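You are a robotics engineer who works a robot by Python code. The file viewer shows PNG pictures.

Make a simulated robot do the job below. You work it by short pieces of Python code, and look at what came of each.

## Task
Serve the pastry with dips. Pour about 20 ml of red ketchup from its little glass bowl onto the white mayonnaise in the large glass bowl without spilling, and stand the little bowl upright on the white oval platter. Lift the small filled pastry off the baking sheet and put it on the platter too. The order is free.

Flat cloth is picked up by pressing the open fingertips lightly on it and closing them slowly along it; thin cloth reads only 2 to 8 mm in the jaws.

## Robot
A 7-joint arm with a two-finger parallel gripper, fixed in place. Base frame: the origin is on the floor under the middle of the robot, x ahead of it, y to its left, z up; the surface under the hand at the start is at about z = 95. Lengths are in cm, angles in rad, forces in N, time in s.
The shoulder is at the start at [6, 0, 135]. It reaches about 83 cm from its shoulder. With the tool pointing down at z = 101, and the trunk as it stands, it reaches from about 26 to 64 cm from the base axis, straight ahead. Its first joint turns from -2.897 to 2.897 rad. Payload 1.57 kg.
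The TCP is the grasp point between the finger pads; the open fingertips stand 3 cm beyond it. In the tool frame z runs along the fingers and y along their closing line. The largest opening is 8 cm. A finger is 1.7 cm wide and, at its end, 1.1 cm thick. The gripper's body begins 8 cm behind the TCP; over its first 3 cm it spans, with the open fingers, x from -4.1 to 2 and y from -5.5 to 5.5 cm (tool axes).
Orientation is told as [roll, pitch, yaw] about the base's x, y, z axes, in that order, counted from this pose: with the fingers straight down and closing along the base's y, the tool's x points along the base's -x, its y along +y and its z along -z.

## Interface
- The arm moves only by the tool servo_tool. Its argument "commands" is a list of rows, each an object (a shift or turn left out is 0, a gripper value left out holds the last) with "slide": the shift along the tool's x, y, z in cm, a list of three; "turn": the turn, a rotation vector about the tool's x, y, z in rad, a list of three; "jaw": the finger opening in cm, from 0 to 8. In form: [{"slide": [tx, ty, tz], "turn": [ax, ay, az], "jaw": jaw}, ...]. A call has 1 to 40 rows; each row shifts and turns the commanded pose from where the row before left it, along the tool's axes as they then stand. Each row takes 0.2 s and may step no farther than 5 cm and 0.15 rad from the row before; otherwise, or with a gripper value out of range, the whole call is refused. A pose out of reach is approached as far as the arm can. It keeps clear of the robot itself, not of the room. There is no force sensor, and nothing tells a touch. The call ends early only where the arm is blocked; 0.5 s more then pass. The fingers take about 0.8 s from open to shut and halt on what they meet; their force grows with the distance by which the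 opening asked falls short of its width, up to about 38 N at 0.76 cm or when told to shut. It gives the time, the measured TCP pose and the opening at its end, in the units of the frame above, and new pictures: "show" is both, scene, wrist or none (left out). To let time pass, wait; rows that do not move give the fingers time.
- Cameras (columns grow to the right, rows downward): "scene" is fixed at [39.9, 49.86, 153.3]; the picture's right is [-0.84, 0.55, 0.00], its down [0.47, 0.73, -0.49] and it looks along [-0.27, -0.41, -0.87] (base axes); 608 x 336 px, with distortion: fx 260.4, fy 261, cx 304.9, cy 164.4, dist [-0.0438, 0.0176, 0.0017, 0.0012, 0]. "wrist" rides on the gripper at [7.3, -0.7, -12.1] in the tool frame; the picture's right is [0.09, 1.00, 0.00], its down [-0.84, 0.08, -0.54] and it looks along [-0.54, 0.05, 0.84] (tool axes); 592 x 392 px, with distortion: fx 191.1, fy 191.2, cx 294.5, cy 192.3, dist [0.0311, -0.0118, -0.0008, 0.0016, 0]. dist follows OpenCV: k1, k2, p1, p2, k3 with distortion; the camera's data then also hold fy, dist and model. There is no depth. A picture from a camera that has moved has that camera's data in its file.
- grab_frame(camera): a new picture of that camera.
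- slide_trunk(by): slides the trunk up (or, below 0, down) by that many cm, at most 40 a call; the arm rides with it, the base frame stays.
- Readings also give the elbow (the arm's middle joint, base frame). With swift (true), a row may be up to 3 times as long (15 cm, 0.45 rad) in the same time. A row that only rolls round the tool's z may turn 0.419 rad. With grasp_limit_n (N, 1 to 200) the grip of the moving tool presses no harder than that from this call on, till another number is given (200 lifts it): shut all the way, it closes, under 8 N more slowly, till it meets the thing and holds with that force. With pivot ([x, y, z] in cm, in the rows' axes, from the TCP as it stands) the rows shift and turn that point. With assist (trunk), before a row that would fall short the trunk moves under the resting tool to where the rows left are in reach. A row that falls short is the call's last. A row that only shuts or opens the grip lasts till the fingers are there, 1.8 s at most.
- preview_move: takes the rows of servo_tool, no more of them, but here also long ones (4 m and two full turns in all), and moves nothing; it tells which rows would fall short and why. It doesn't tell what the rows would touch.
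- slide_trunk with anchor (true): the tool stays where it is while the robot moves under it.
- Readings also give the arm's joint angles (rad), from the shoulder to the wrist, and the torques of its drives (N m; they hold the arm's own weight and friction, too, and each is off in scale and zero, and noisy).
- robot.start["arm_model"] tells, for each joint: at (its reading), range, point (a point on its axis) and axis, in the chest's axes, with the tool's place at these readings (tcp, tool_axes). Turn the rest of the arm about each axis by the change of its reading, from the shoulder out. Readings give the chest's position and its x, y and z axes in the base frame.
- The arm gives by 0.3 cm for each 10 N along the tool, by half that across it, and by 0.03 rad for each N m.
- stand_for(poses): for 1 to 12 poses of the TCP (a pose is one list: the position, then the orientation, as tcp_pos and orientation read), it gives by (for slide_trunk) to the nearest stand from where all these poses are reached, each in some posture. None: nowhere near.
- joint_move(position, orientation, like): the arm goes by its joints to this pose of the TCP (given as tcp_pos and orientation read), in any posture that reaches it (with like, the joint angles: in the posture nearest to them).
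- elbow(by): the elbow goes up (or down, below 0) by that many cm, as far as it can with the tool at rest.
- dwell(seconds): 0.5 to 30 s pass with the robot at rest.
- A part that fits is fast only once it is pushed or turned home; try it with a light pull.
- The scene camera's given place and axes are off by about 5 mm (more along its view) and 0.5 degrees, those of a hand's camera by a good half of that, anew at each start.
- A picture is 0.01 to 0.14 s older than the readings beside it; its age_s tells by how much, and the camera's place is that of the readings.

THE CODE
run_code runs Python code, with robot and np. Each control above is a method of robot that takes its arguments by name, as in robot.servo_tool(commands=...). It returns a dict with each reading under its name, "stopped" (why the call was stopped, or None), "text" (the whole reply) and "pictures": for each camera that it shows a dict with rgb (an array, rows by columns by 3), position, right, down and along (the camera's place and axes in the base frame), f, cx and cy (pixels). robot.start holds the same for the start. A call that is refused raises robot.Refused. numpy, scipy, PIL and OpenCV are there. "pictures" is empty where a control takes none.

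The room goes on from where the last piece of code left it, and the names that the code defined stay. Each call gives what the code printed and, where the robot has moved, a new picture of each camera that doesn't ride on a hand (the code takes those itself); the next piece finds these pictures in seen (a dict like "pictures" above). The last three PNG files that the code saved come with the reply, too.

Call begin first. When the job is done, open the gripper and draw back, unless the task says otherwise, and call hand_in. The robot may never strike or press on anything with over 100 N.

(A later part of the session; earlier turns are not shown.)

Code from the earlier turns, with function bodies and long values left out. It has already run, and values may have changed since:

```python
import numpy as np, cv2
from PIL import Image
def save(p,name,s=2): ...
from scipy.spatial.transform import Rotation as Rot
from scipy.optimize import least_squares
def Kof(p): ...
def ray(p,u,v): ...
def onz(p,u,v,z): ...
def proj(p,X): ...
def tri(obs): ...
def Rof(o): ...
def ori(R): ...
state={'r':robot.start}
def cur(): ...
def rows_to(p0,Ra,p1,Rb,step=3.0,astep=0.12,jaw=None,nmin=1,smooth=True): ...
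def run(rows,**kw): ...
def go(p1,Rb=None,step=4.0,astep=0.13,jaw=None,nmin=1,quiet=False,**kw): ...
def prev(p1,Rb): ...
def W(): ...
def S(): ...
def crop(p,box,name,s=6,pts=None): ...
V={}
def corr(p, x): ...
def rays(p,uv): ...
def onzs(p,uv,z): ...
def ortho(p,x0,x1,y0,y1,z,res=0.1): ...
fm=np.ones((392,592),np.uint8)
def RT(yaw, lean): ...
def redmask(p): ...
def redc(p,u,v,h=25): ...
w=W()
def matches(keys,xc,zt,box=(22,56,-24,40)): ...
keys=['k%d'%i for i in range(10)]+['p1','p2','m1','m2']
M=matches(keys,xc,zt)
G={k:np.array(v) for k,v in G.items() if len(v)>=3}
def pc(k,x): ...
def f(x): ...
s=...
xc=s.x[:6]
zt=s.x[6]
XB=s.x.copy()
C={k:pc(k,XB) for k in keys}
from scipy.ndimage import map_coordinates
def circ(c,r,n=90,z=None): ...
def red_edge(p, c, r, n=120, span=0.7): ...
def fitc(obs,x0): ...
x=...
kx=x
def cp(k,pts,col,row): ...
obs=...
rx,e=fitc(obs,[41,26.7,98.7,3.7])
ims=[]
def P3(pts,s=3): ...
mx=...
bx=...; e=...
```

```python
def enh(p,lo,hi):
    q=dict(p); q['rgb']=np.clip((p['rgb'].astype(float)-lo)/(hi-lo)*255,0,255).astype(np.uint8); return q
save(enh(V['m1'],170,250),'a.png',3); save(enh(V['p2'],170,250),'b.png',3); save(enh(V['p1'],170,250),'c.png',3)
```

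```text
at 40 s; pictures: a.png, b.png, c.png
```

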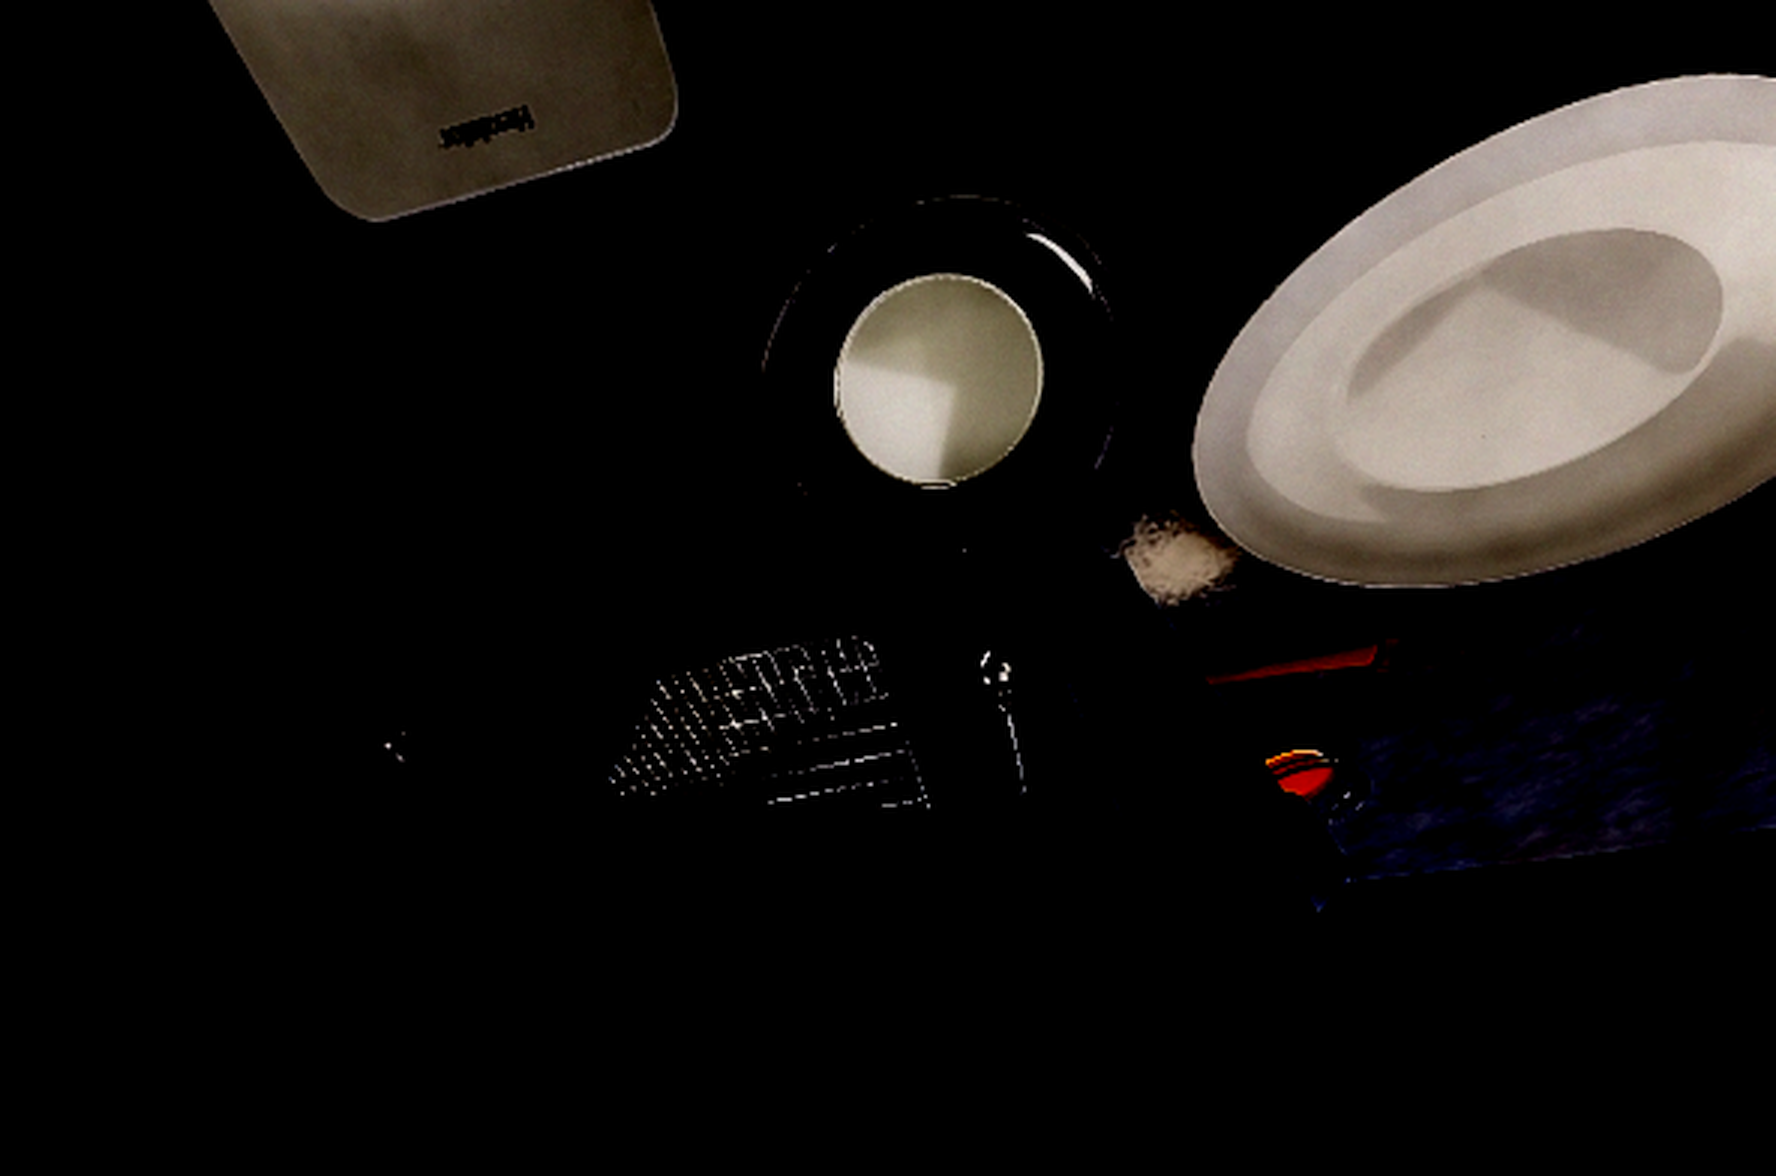

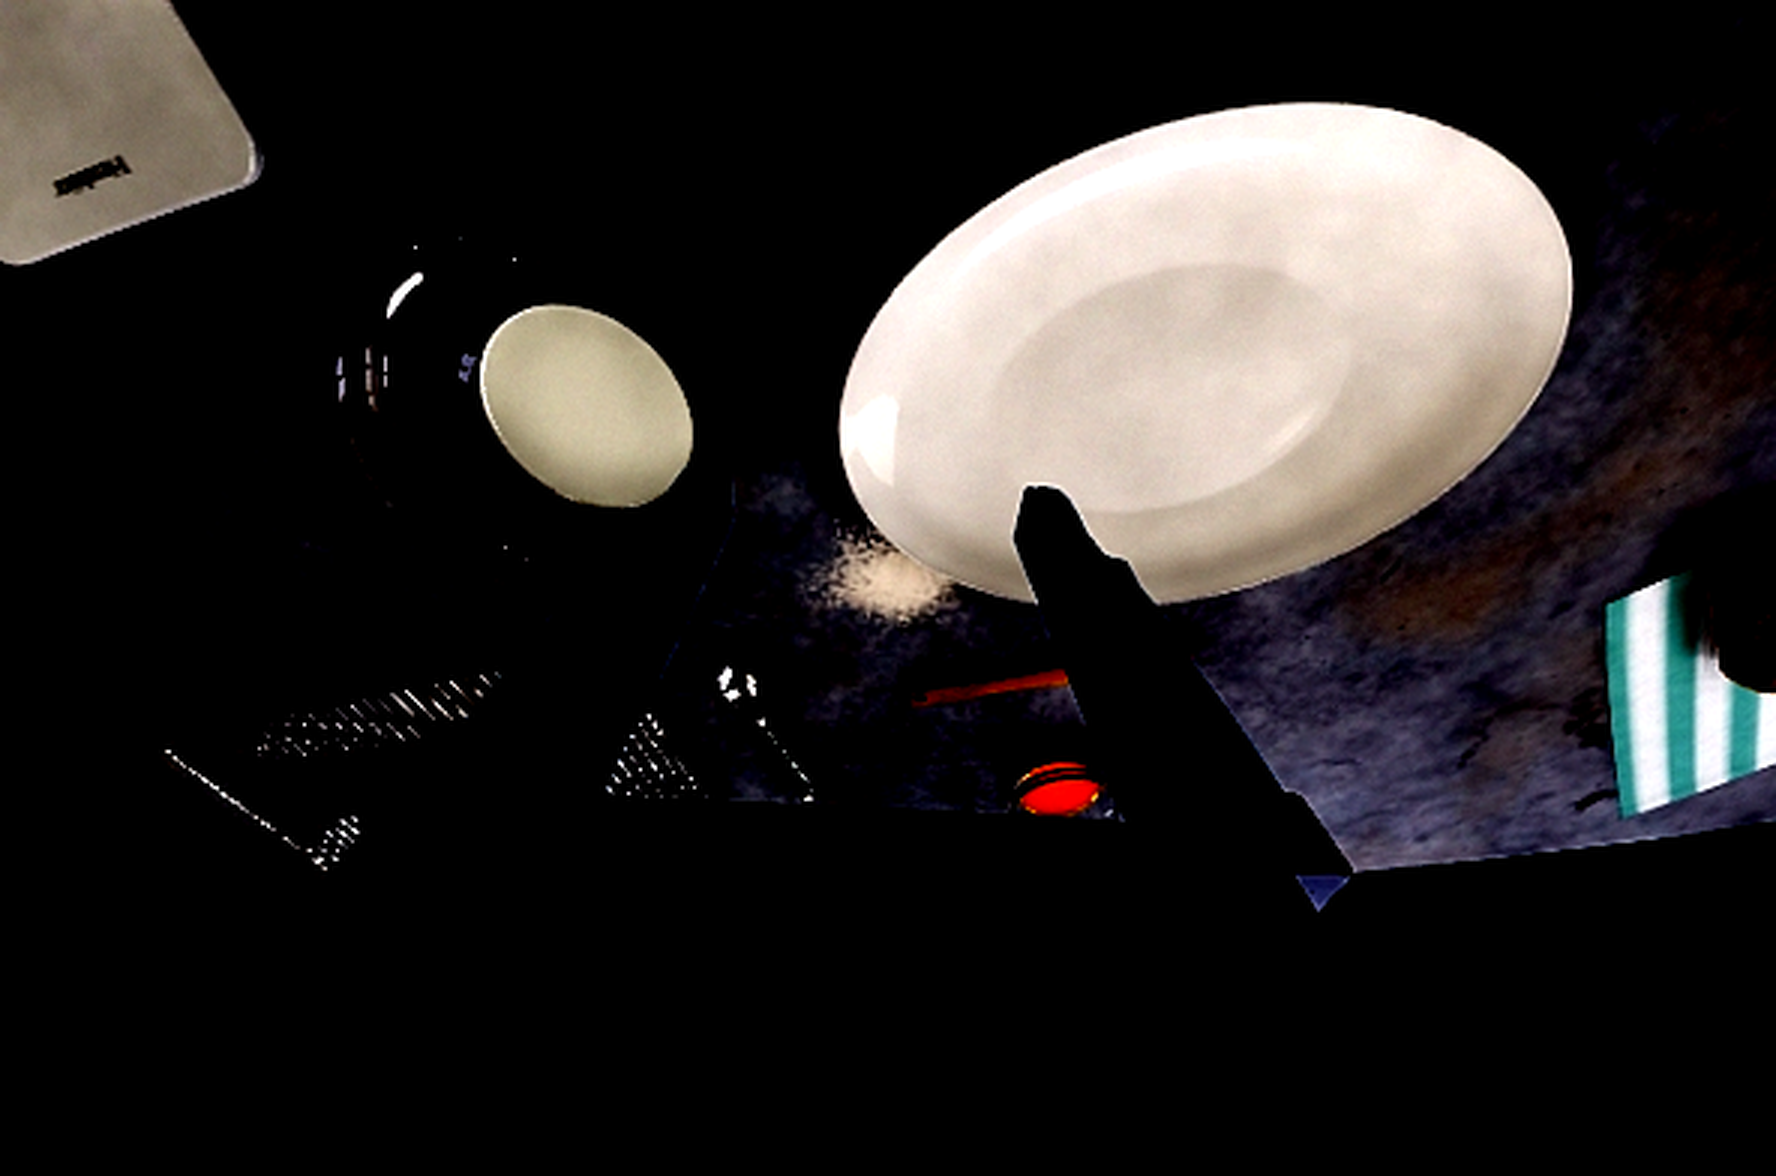

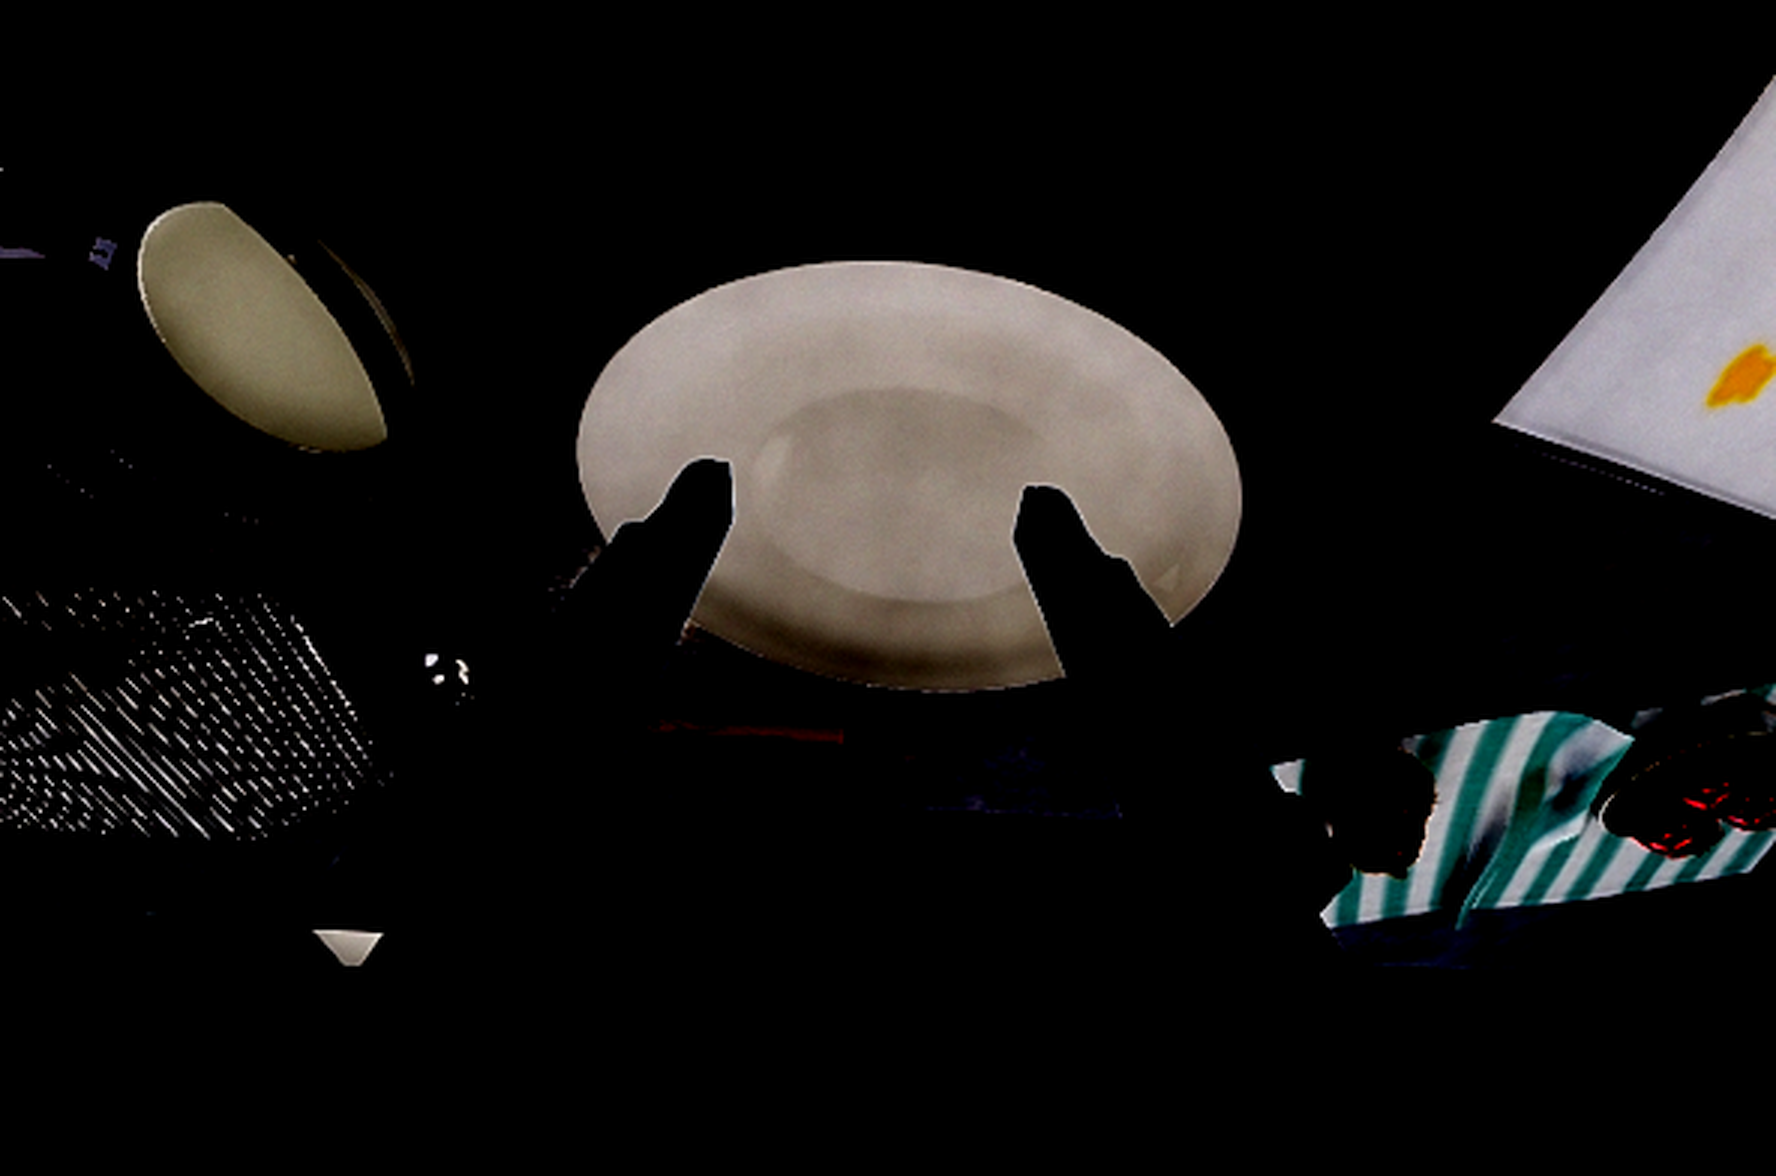

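```python
def fite(obs,x0):
    def f(x):
        r=[]
        for p,uv in obs:
            d=onzs(p,uv,x[2])[:,:2]-x[:2]; c,s_=np.cos(x[5]),np.sin(x[5])
            a=d@[c,s_];b=d@[-s_,c]; r.append((np.hypot(a/x[3],b/x[4])-1)*(x[3]+x[4])/2)
        return np.concatenate(r)
    s=least_squares(f,x0,loss='soft_l1',f_scale=0.1); return s.x,np.std(s.fun)
fl,e=fite([(C['m1'],P3([(1630,228),(1722,300),(1430,491),(1347,400),(1400,316),(1500,257),(1600,445),(1690,372)])),
 (C['p2'],P3([(1225,264),(1130,513),(1030,330),(1120,281),(1250,478),(1320,415),(1352,345),(993,410)])),
 (C['p1'],P3([(900,387),(920,602),(800,408),(1020,417),(790,552),(1000,591),(755,475)]))],[64,12,96,6,9,0]);print('flat',fl,e)
rm,e=fite([(C['m1'],P3([(1192,450),(1420,589),(1720,72),(1400,187),(1650,543),(1250,322)])),
 (C['p2'],P3([(839,428),(1310,101),(1573,285),(1400,537),(1000,194),(1180,602),(1500,153)])),
 (C['p1'],P3([(577,452),(880,260),(1242,497),(940,693),(700,291),(1150,349)]))],[64,12,98,12,17,0]);print('rim',rm,e)
go([40,10,114],RT(0,0.0),quiet=True)
go([40,18,108],RT(0,0.0)); w=corr(W(),xc)
u,v=proj(w,[39,18,97.83])[0]
x=np.array([39,18,97.83,3.1])
def fitxy(w,x):
    x=np.array(x,float)
    for it in range(3):
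        uv=red_edge(w,x[:3],x[3]); P=onzs(w,uv,x[2])[:,:2]
        s=least_squares(lambda y:np.hypot(*(P-y[:2]).T)-y[2],[x[0],x[1],x[3]],loss='soft_l1',f_scale=0.03); x[[0,1,3]]=s.x
    return x,len(uv),np.std(s.fun)
print(fitxy(w,x)); save(w,'a.png',2)
```

```text
flat [63.72 12.74 96.    6.76  9.32 -0.1 ] 0.161298828357366
rim [63.77 12.8  98.2  12.45 17.97 -0.12] 0.22243864277492306
t 43.5 tcp [40.26, 17.87, 108.0] ori [0.002, 0.0, 0.0] open 8.01 q [0.494, 1.534, -1.621, 1.946, -1.623, 1.536, -1.686] elbow [33.9, -11.28, 131.64]
(array([38.95, 18.12, 97.83,  3.11]), 114, np.float64(0.02706180020214409))
at 44 s; pictures: scene, a.png
```

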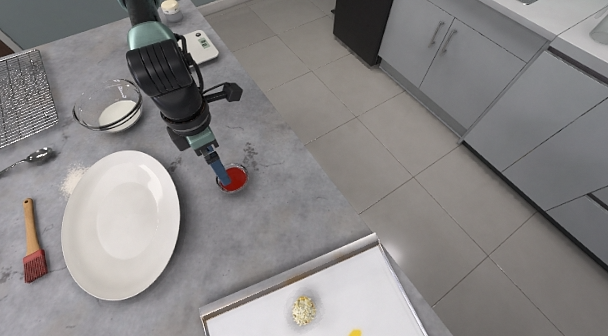

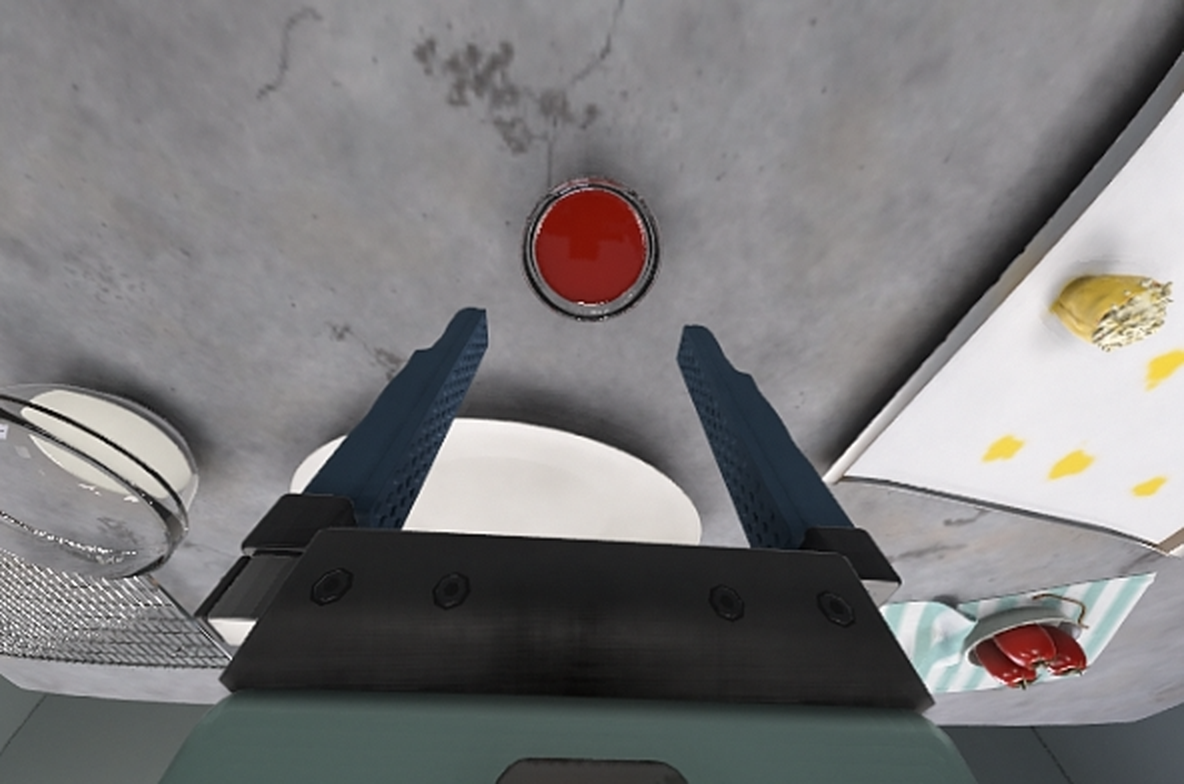

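```python
def intool(p,r=None):
    r=r or state['r']; t=np.array(r['tcp_pos']);R=Rof(r['orientation']); q=dict(p)
    q['position']=R.T@(p['position']-t)
    for k in ('right','down','along'): q[k]=R.T@p[k]
    return q
wt=intool(w); print({k:np.round(wt[k],3).tolist() for k in ('position','right','down','along')})
for u,v in P3([(727,464),(731,520),(1026,489),(1017,540)]): print(onz(wt,u,v,3.0))
KB=np.array([38.95,18.12]); LEAN=0.2
go([35.2,18.12,103.5],RT(0,LEAN)); w=corr(W(),xc); x,n,e=fitxy(w,[*KB,97.83,3.1]); print(x,n,e)
crop(w,(200,110,400,270),'a.png',6,proj(w,circ([x[0],x[1],98.7],3.8,60)))
```

```text
{'position': [6.923, -0.385, -12.068], 'right': [0.088, 0.996, -0.004], 'down': [-0.832, 0.072, -0.55], 'along': [-0.548, 0.052, 0.835]}
[ 0.43 -4.14  3.  ]
[-1.32 -4.14  3.  ]
[0.4  4.29 3.  ]
[-1.26  4.4   3.  ]
t 44.7 tcp [35.08, 18.12, 103.7] ori [0.003, -0.206, -0.001] open 8.01 q [0.492, 1.51, -1.799, 2.25, -1.965, 1.475, -1.34] elbow [33.68, -11.31, 130.36]
[38.88 18.04 97.83  3.05] 102 0.05491584214364026
at 45 s; pictures: scene, a.png
```

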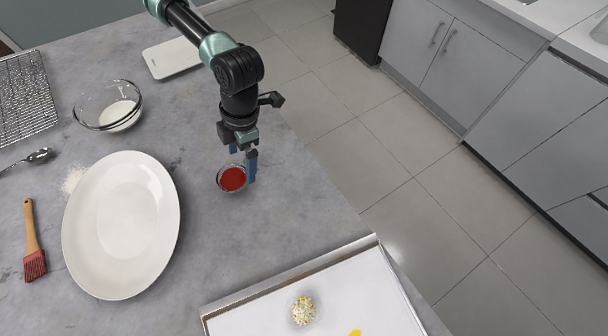

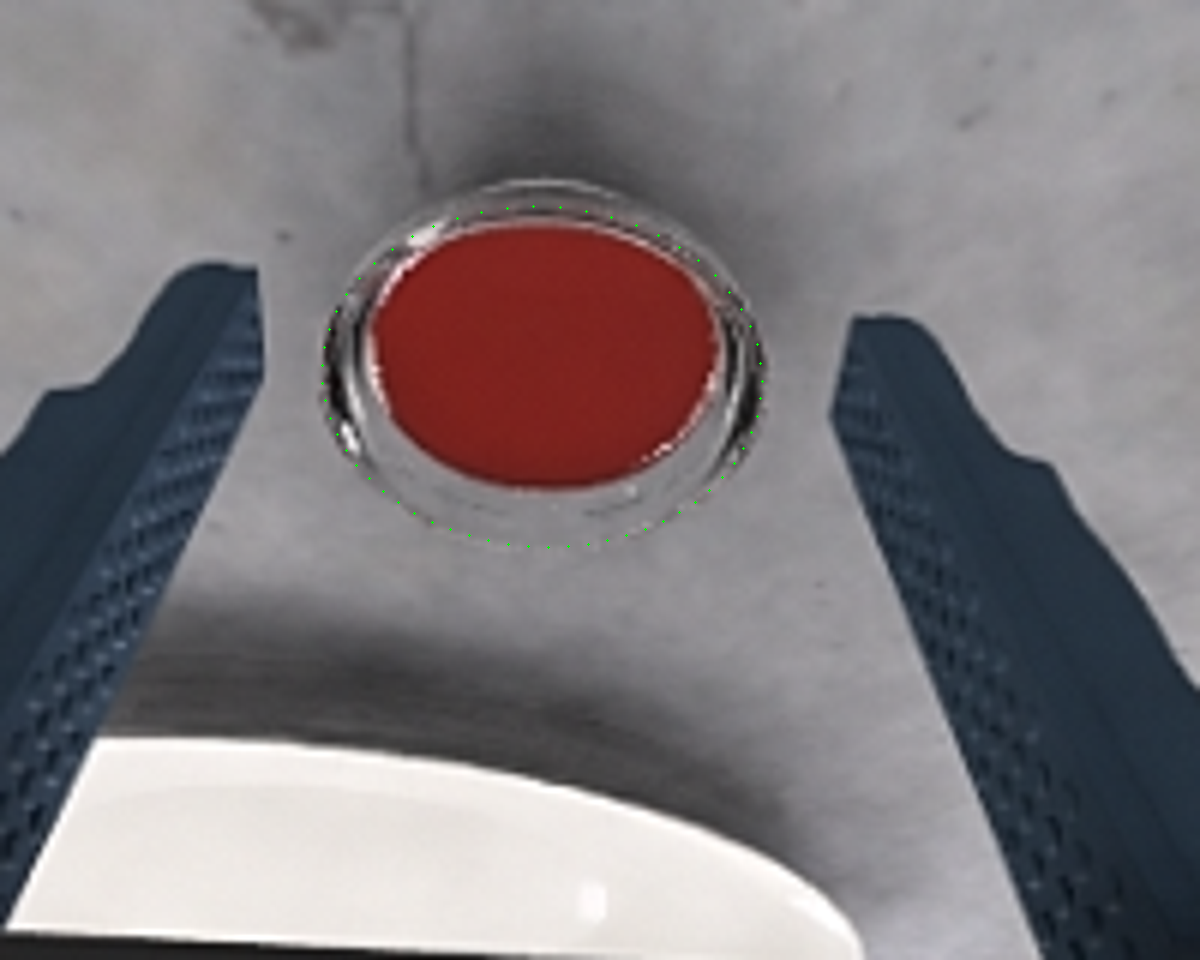

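```python
wt=intool(w)
pts=[[sx*0.85,sy*4.0,z] for sx in(-1,1) for sy in (-1,1) for z in np.arange(-6,3.1,1)]
im=crop(wt,(170,130,420,290),None,7)
for u,v in proj(wt,pts): cv2.circle(im,(int((u-170+.5)*7),int((v-130+.5)*7)),3,(0,255,0),-1)
Image.fromarray(im).save('a.png')
```

```text
at 45 s; pictures: a.png
```

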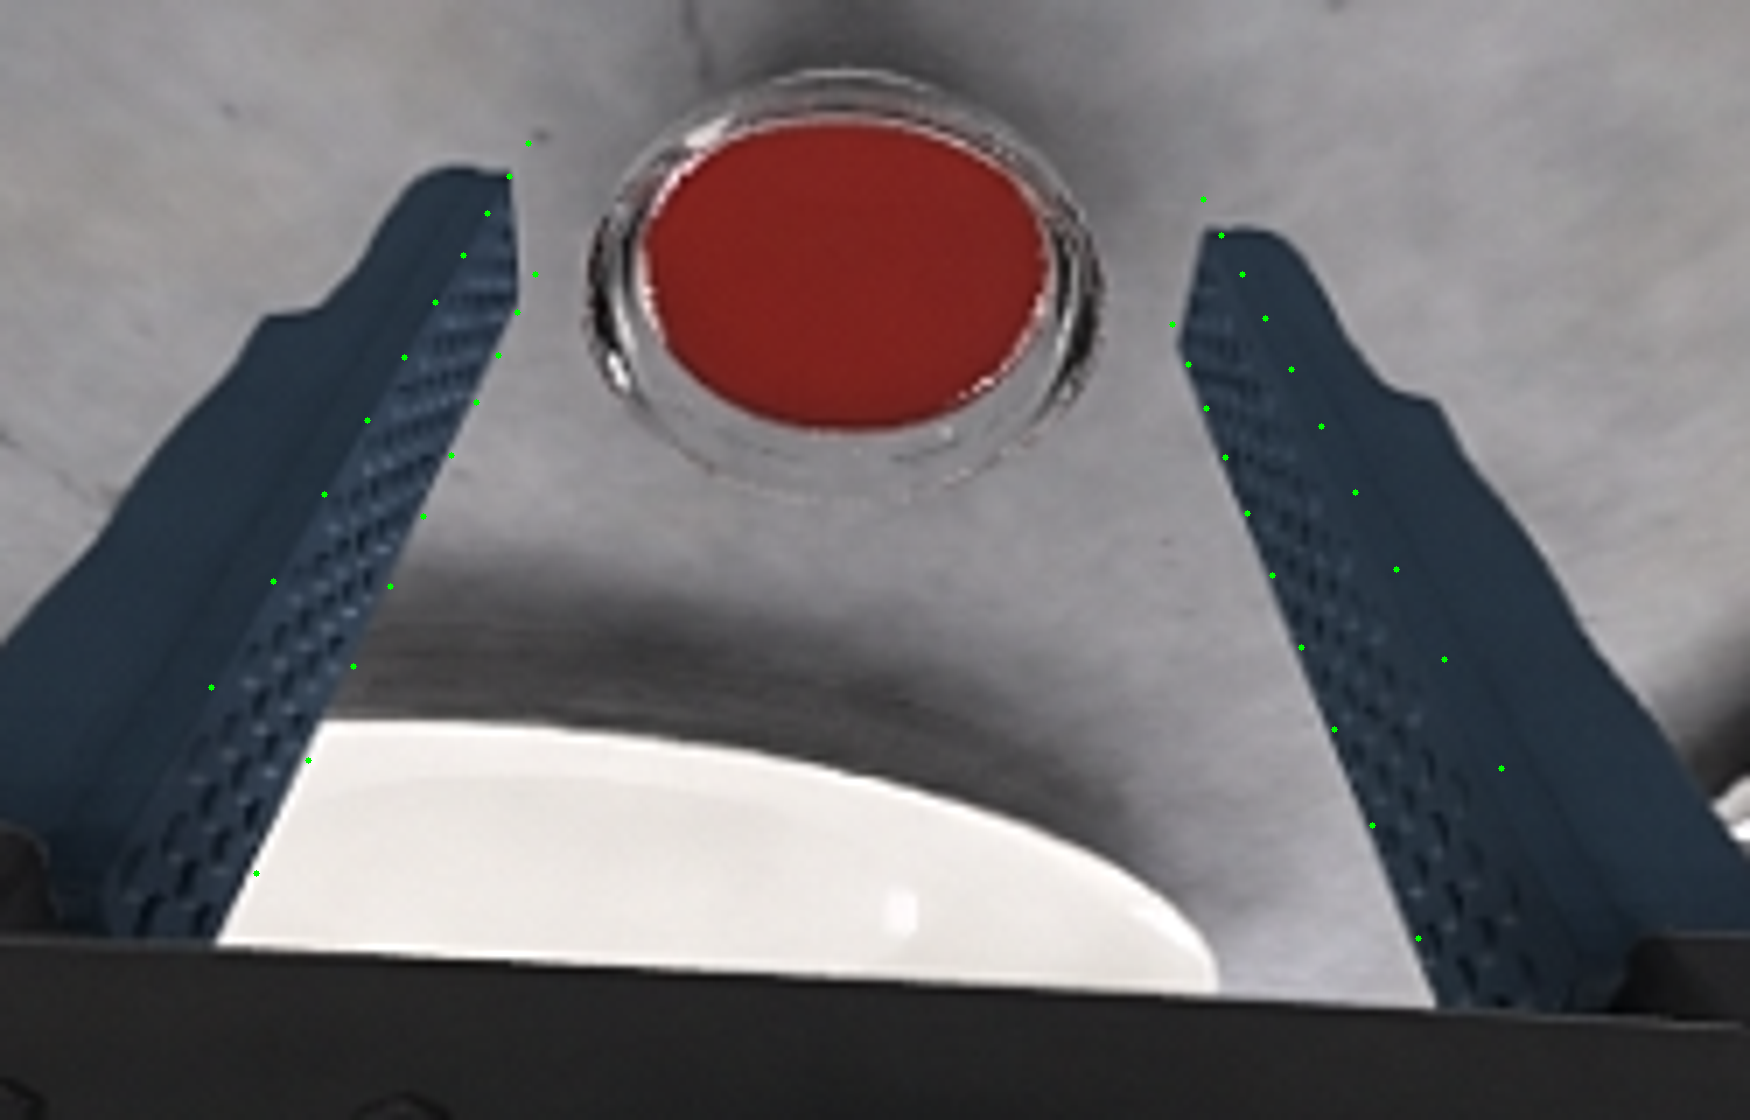

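```python
def rel(dw,n=3,jaw=None,**kw):
    p0,Ra=cur(); return go(p0+np.array(dw,float),Ra,nmin=n,jaw=jaw,**kw)
def bowl_tool():
    w=corr(W(),xc); x,n,e=fitxy(w,[*KB,97.83,3.1]); p0,Ra=cur()
    b=Ra.T@(np.array([x[0],x[1],98.4])-p0); print('bowl',x,n,round(e,3),'band centre in tool',b); return w,x,b
go([35.2,18.08,99.3],RT(0,LEAN),nmin=6)
w,x,b=bowl_tool()
rel([1.5,b[1],0],4)
w,x,b=bowl_tool()
crop(w,(200,110,400,270),'a.png',6,proj(w,circ([x[0],x[1],98.7],3.8,60)))
```

```text
t 46.4 tcp [35.17, 18.1, 99.15] ori [-0.006, -0.2, 0.001] open 8.01 q [0.471, 1.45, -1.918, 2.19, -2.072, 1.412, -1.333] elbow [33.63, -10.88, 128.13]
bowl [39.05 18.19 97.83  2.94] 93 0.087 band centre in tool [-3.66  0.1   1.51]
t 47.5 tcp [36.81, 18.24, 99.13] ori [-0.006, -0.198, -0.001] open 8.01 q [0.468, 1.457, -1.908, 2.14, -2.053, 1.393, -1.381] elbow [33.85, -10.81, 128.38]
bowl [39.03 18.11 97.83  3.03] 84 0.084 band centre in tool [-2.04 -0.12  1.15]
at 48 s; pictures: scene, a.png
```

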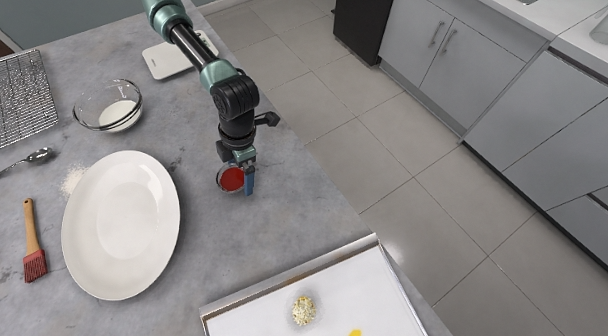

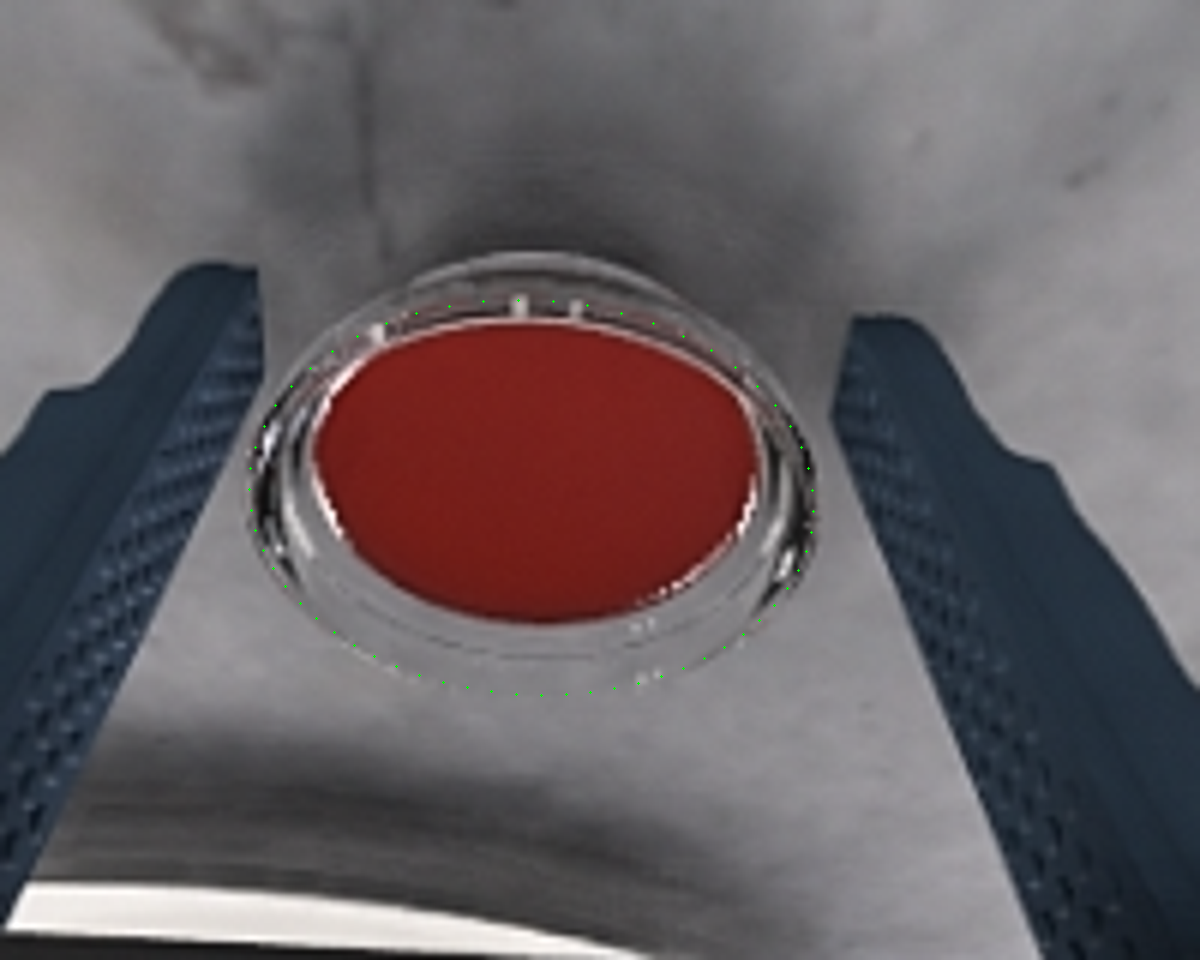

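```python
rel([1.97,-0.13,0],7)
w,x,b=bowl_tool()
crop(w,(200,110,400,270),'a.png',6,proj(w,circ([x[0],x[1],98.7],3.8,60)))
crop(S(),(190,130,290,220),'b.png',8)
```

```text
t 49.2 tcp [38.66, 18.16, 99.4] ori [-0.006, -0.198, -0.001] open 8.01 q [0.475, 1.468, -1.897, 2.082, -2.028, 1.367, -1.443] elbow [33.62, -11.04, 129.02]
bowl [38.95 18.09 97.83  3.09] 92 0.039 band centre in tool [-0.09 -0.06  1.04]
at 49 s; pictures: scene, a.png, b.png
```

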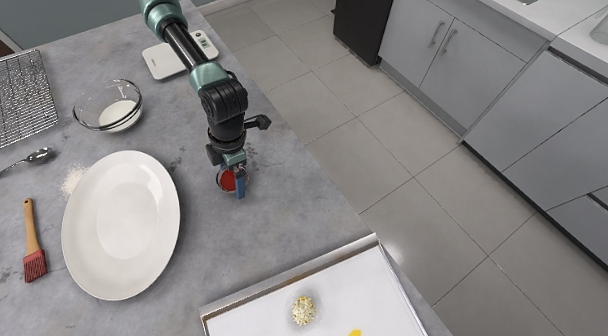

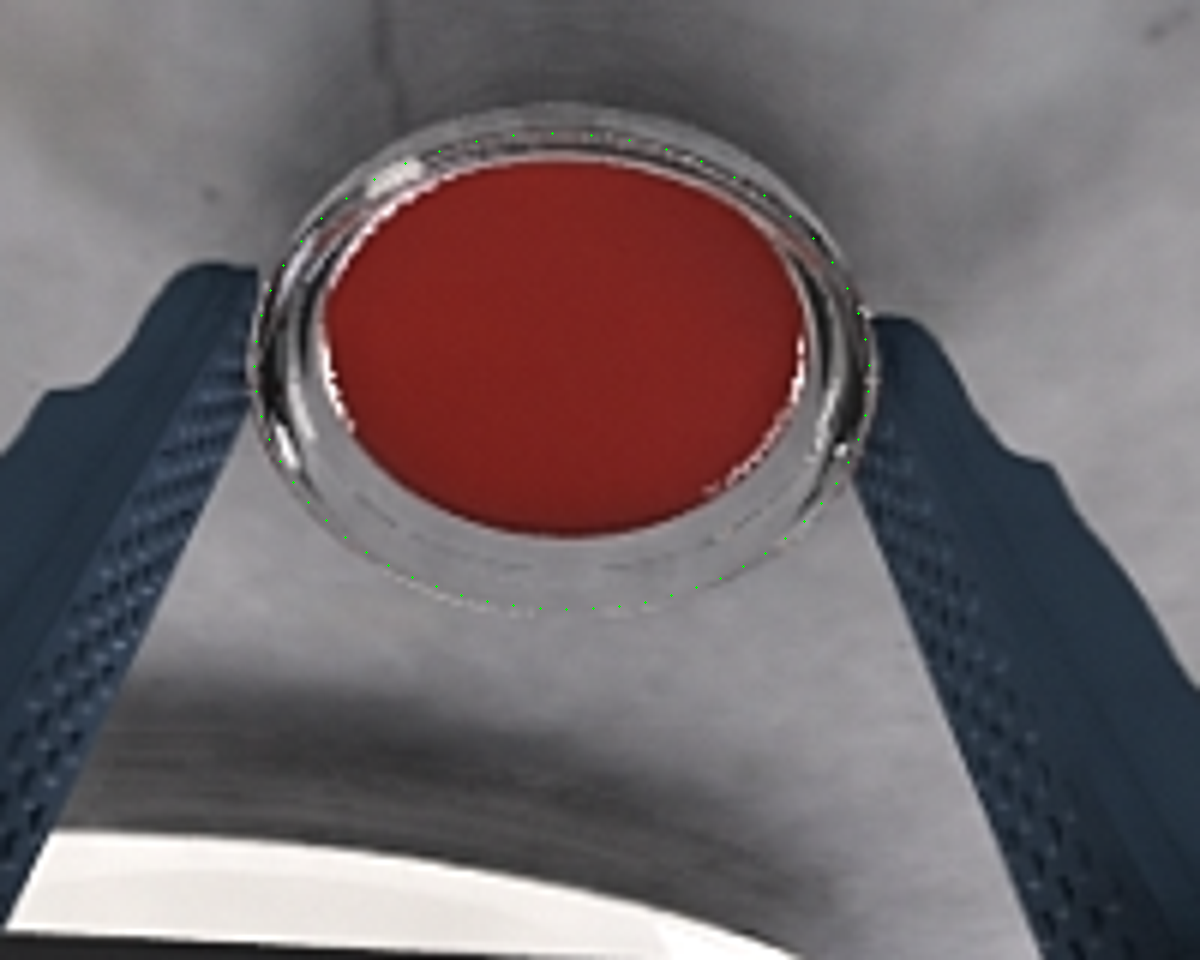

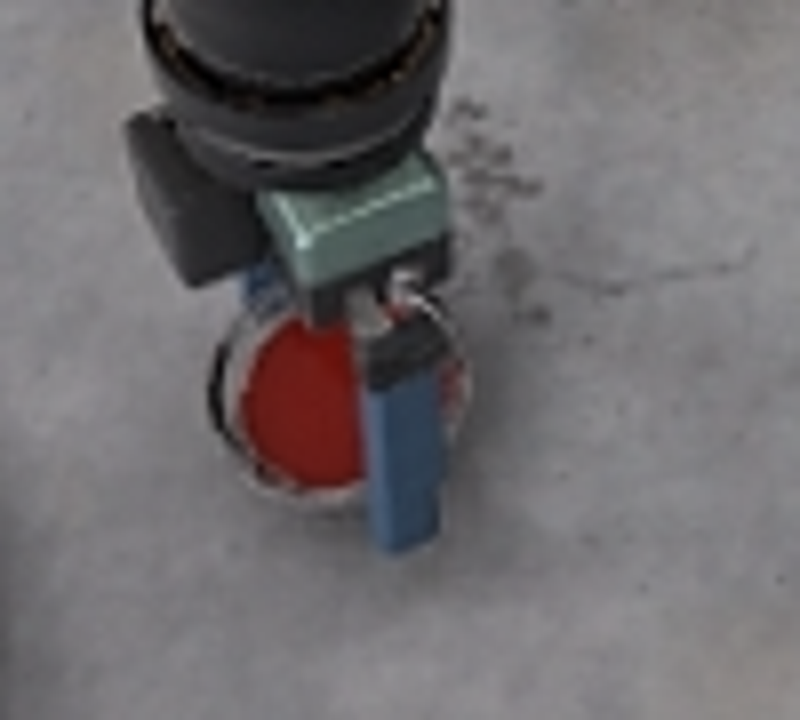

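```python
w_pre=w; r_pre=state['r']
r=run([{'jaw':6.5},{},{},{},{}],grasp_limit_n=25); print(r['text'])
w_g=corr(W(),xc); r_g=state['r']
rel([0,0,3],8)
w_l=corr(W(),xc); r_l=state['r']
Image.fromarray(np.hstack([crop(w_g,(220,110,370,230),None,6),crop(w_l,(220,110,370,230),None,6)])).save('a.png')
```

```text
time: 50.6
tcp_pos: [38.71, 18.04, 99.31]
orientation: [-0.006, -0.198, -0.001]
opening: 7.51
joint angles: [0.469, 1.468, -1.897, 2.08, -2.028, 1.368, -1.44]
joint torques: [-0.49, 8.39, 5.11, 0.21, -0.04, -0.16, 0.03]
elbow: [33.93, -10.88, 128.94]
joints allow a turn about the tool's z of: [5.061, -1.745]
trunk travel left (down, up): [-70.4, 28.6]
chest position: [0.04, -0.02, 132.78]
chest axes: [[1.0, 0.0, 0.0], [0.0, 1.0, 0.0], [0.0, 0.0, 1.0]]
t 52.5 tcp [38.73, 18.18, 102.24] ori [-0.006, -0.198, -0.001] open 7.51 q [0.485, 1.496, -1.824, 2.114, -1.969, 1.421, -1.452] elbow [33.93, -11.23, 129.93]
at 53 s; pictures: scene, a.png
```

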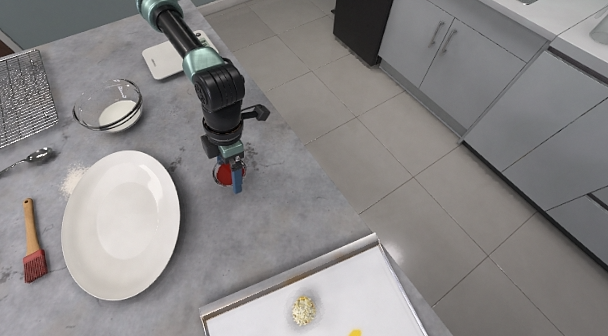

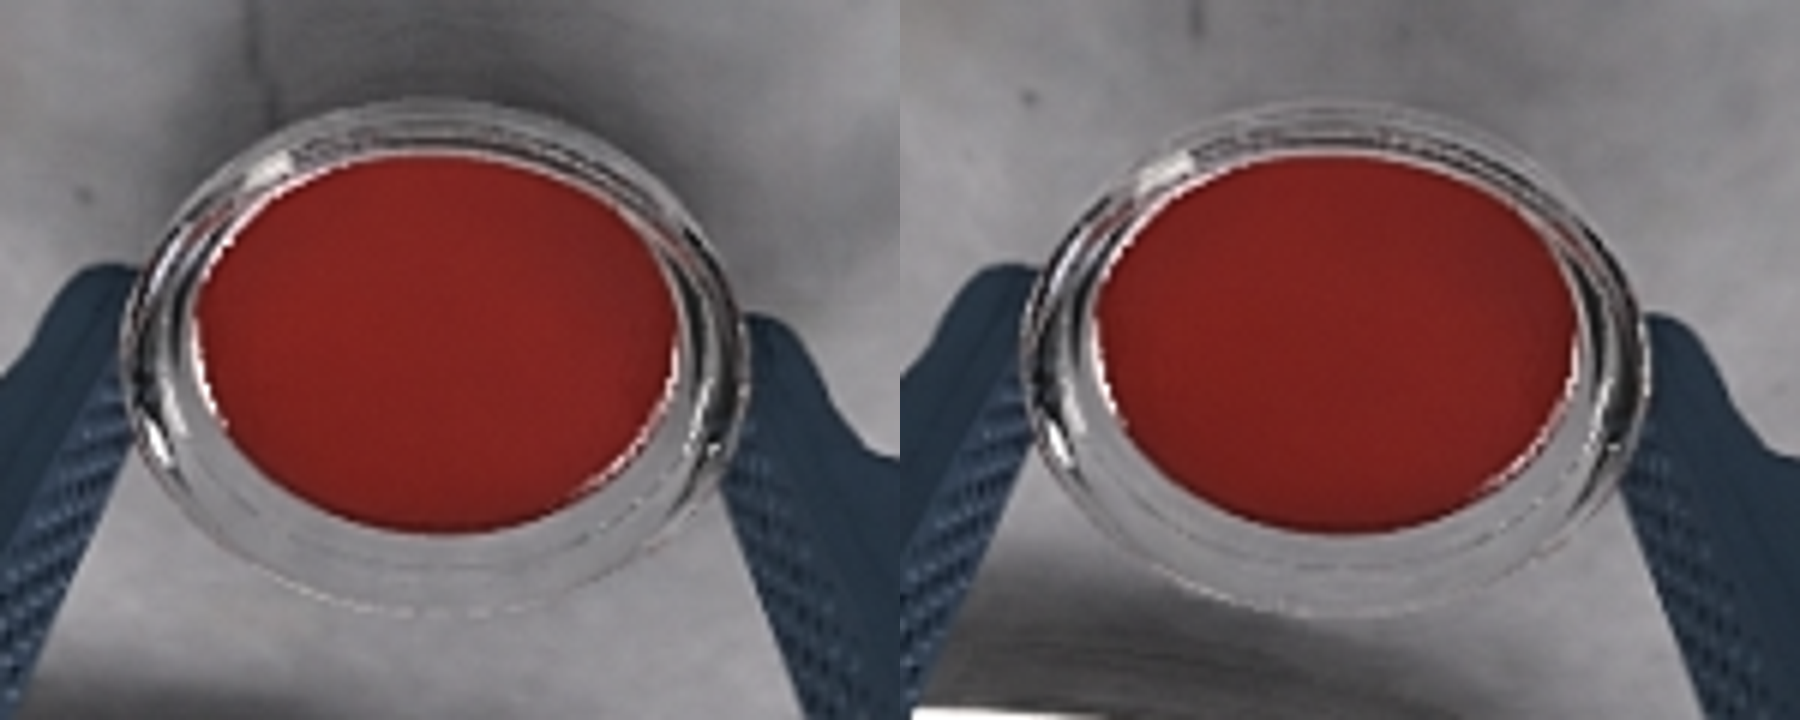

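```python
ZT=95.27
x,n,e=fitxy(w_g,[*KB,97.83,3.1]); print(x,n,e)
O_b=np.array([x[0],x[1],ZT])
tg=(np.array(r_pre['tcp_pos'])+np.array(r_g['tcp_pos']))/2; Rg=Rof(r_g['orientation'])
CB={k:v for k,v in w_g.items() if k!='rgb'}; CB['position']=w_g['position']-O_b
tcp_in_b=np.array(r_g['tcp_pos'])-O_b; print(tcp_in_b, CB['position'])
def inb(p): q=dict(CB); q['rgb']=p['rgb']; return q
def pose_b(lipw,yaw,tilt,lip=np.array([3.6,0,3.5])):
    Rb=Rot.from_euler('z',yaw).as_matrix()@Rot.from_euler('y',tilt).as_matrix()
    return np.array(lipw)+Rb@(tcp_in_b-lip), Rb@Rg
MB=np.array([57.25,-18.03]); YAW=-2.0
dirv=np.array([np.cos(YAW),np.sin(YAW)])
for tilt,lz in [(0,109),(0.5,106),(0.9,105),(1.1,104.5)]:
    p,R=pose_b([*(MB+0.3*dirv),lz],YAW,tilt); print(tilt,p,ori(R))
rel([0,0,8],8)
p,R=pose_b([*(MB+0.3*dirv),109.5],YAW,0)
p0,Ra=cur(); rows=rows_to(p0,Ra,p,R,5,0.15,smooth=False)
p2,R2=pose_b([*(MB+0.3*dirv),104.5],YAW,1.1); rows+=rows_to(p,R,p2,R2,5,0.15,smooth=False)
print(robot.preview_move(commands=rows)['text'])
```

```text
[38.81 18.08 97.83  3.05] 92 0.035898692289564146
[-0.1  -0.04  4.04] [-9.25 -0.37 14.27]
0 [ 58.63 -14.92 109.54] [-0.01 -0.2  -2.  ]
0.5 [ 58.33 -15.57 108.25] [-0.01  0.3  -2.  ]
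0.9 [ 57.87 -16.58 108.23] [-0.01  0.7  -2.  ]
1.1 [ 57.58 -17.2  108.04] [-0.01  0.9  -2.  ]
t 54.5 tcp [38.74, 18.03, 110.15] ori [-0.006, -0.198, -0.001] open 7.51 q [0.508, 1.623, -1.63, 2.162, -1.759, 1.517, -1.475] elbow [33.36, -11.75, 134.29]
every row is in reach
at 55 s; pictures: scene
```

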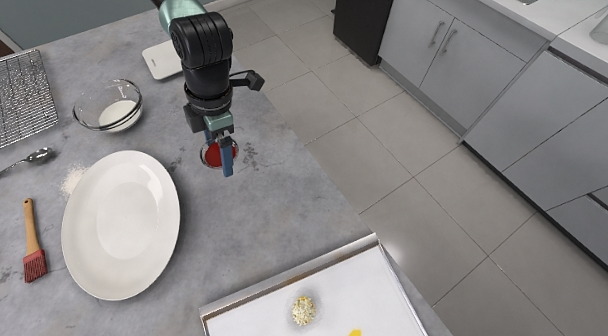

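```python
p,R=pose_b([*(MB+0.3*dirv),110],YAW,0)
go(p,R,nmin=38)
state['r']=robot.dwell(seconds=2)
w0=corr(W(),xc); s0=S()
crop(w0,(150,40,450,280),'a.png',5,np.vstack([proj(w0,circ([*MB,103.15],8.41,60)),proj(w0,circ([*MB,97.2],5.6,40))]))
crop(s0,(40,0,200,150),'b.png',6)
```

```text
t 62.4 tcp [58.5, -14.73, 110.37] ori [-0.013, -0.195, -1.997] open 7.51 q [0.693, 1.58, -1.63, 0.991, -1.67, 1.665, -0.848] elbow [31.05, -16.78, 133.52]
at 64 s; pictures: scene, a.png, b.png
```

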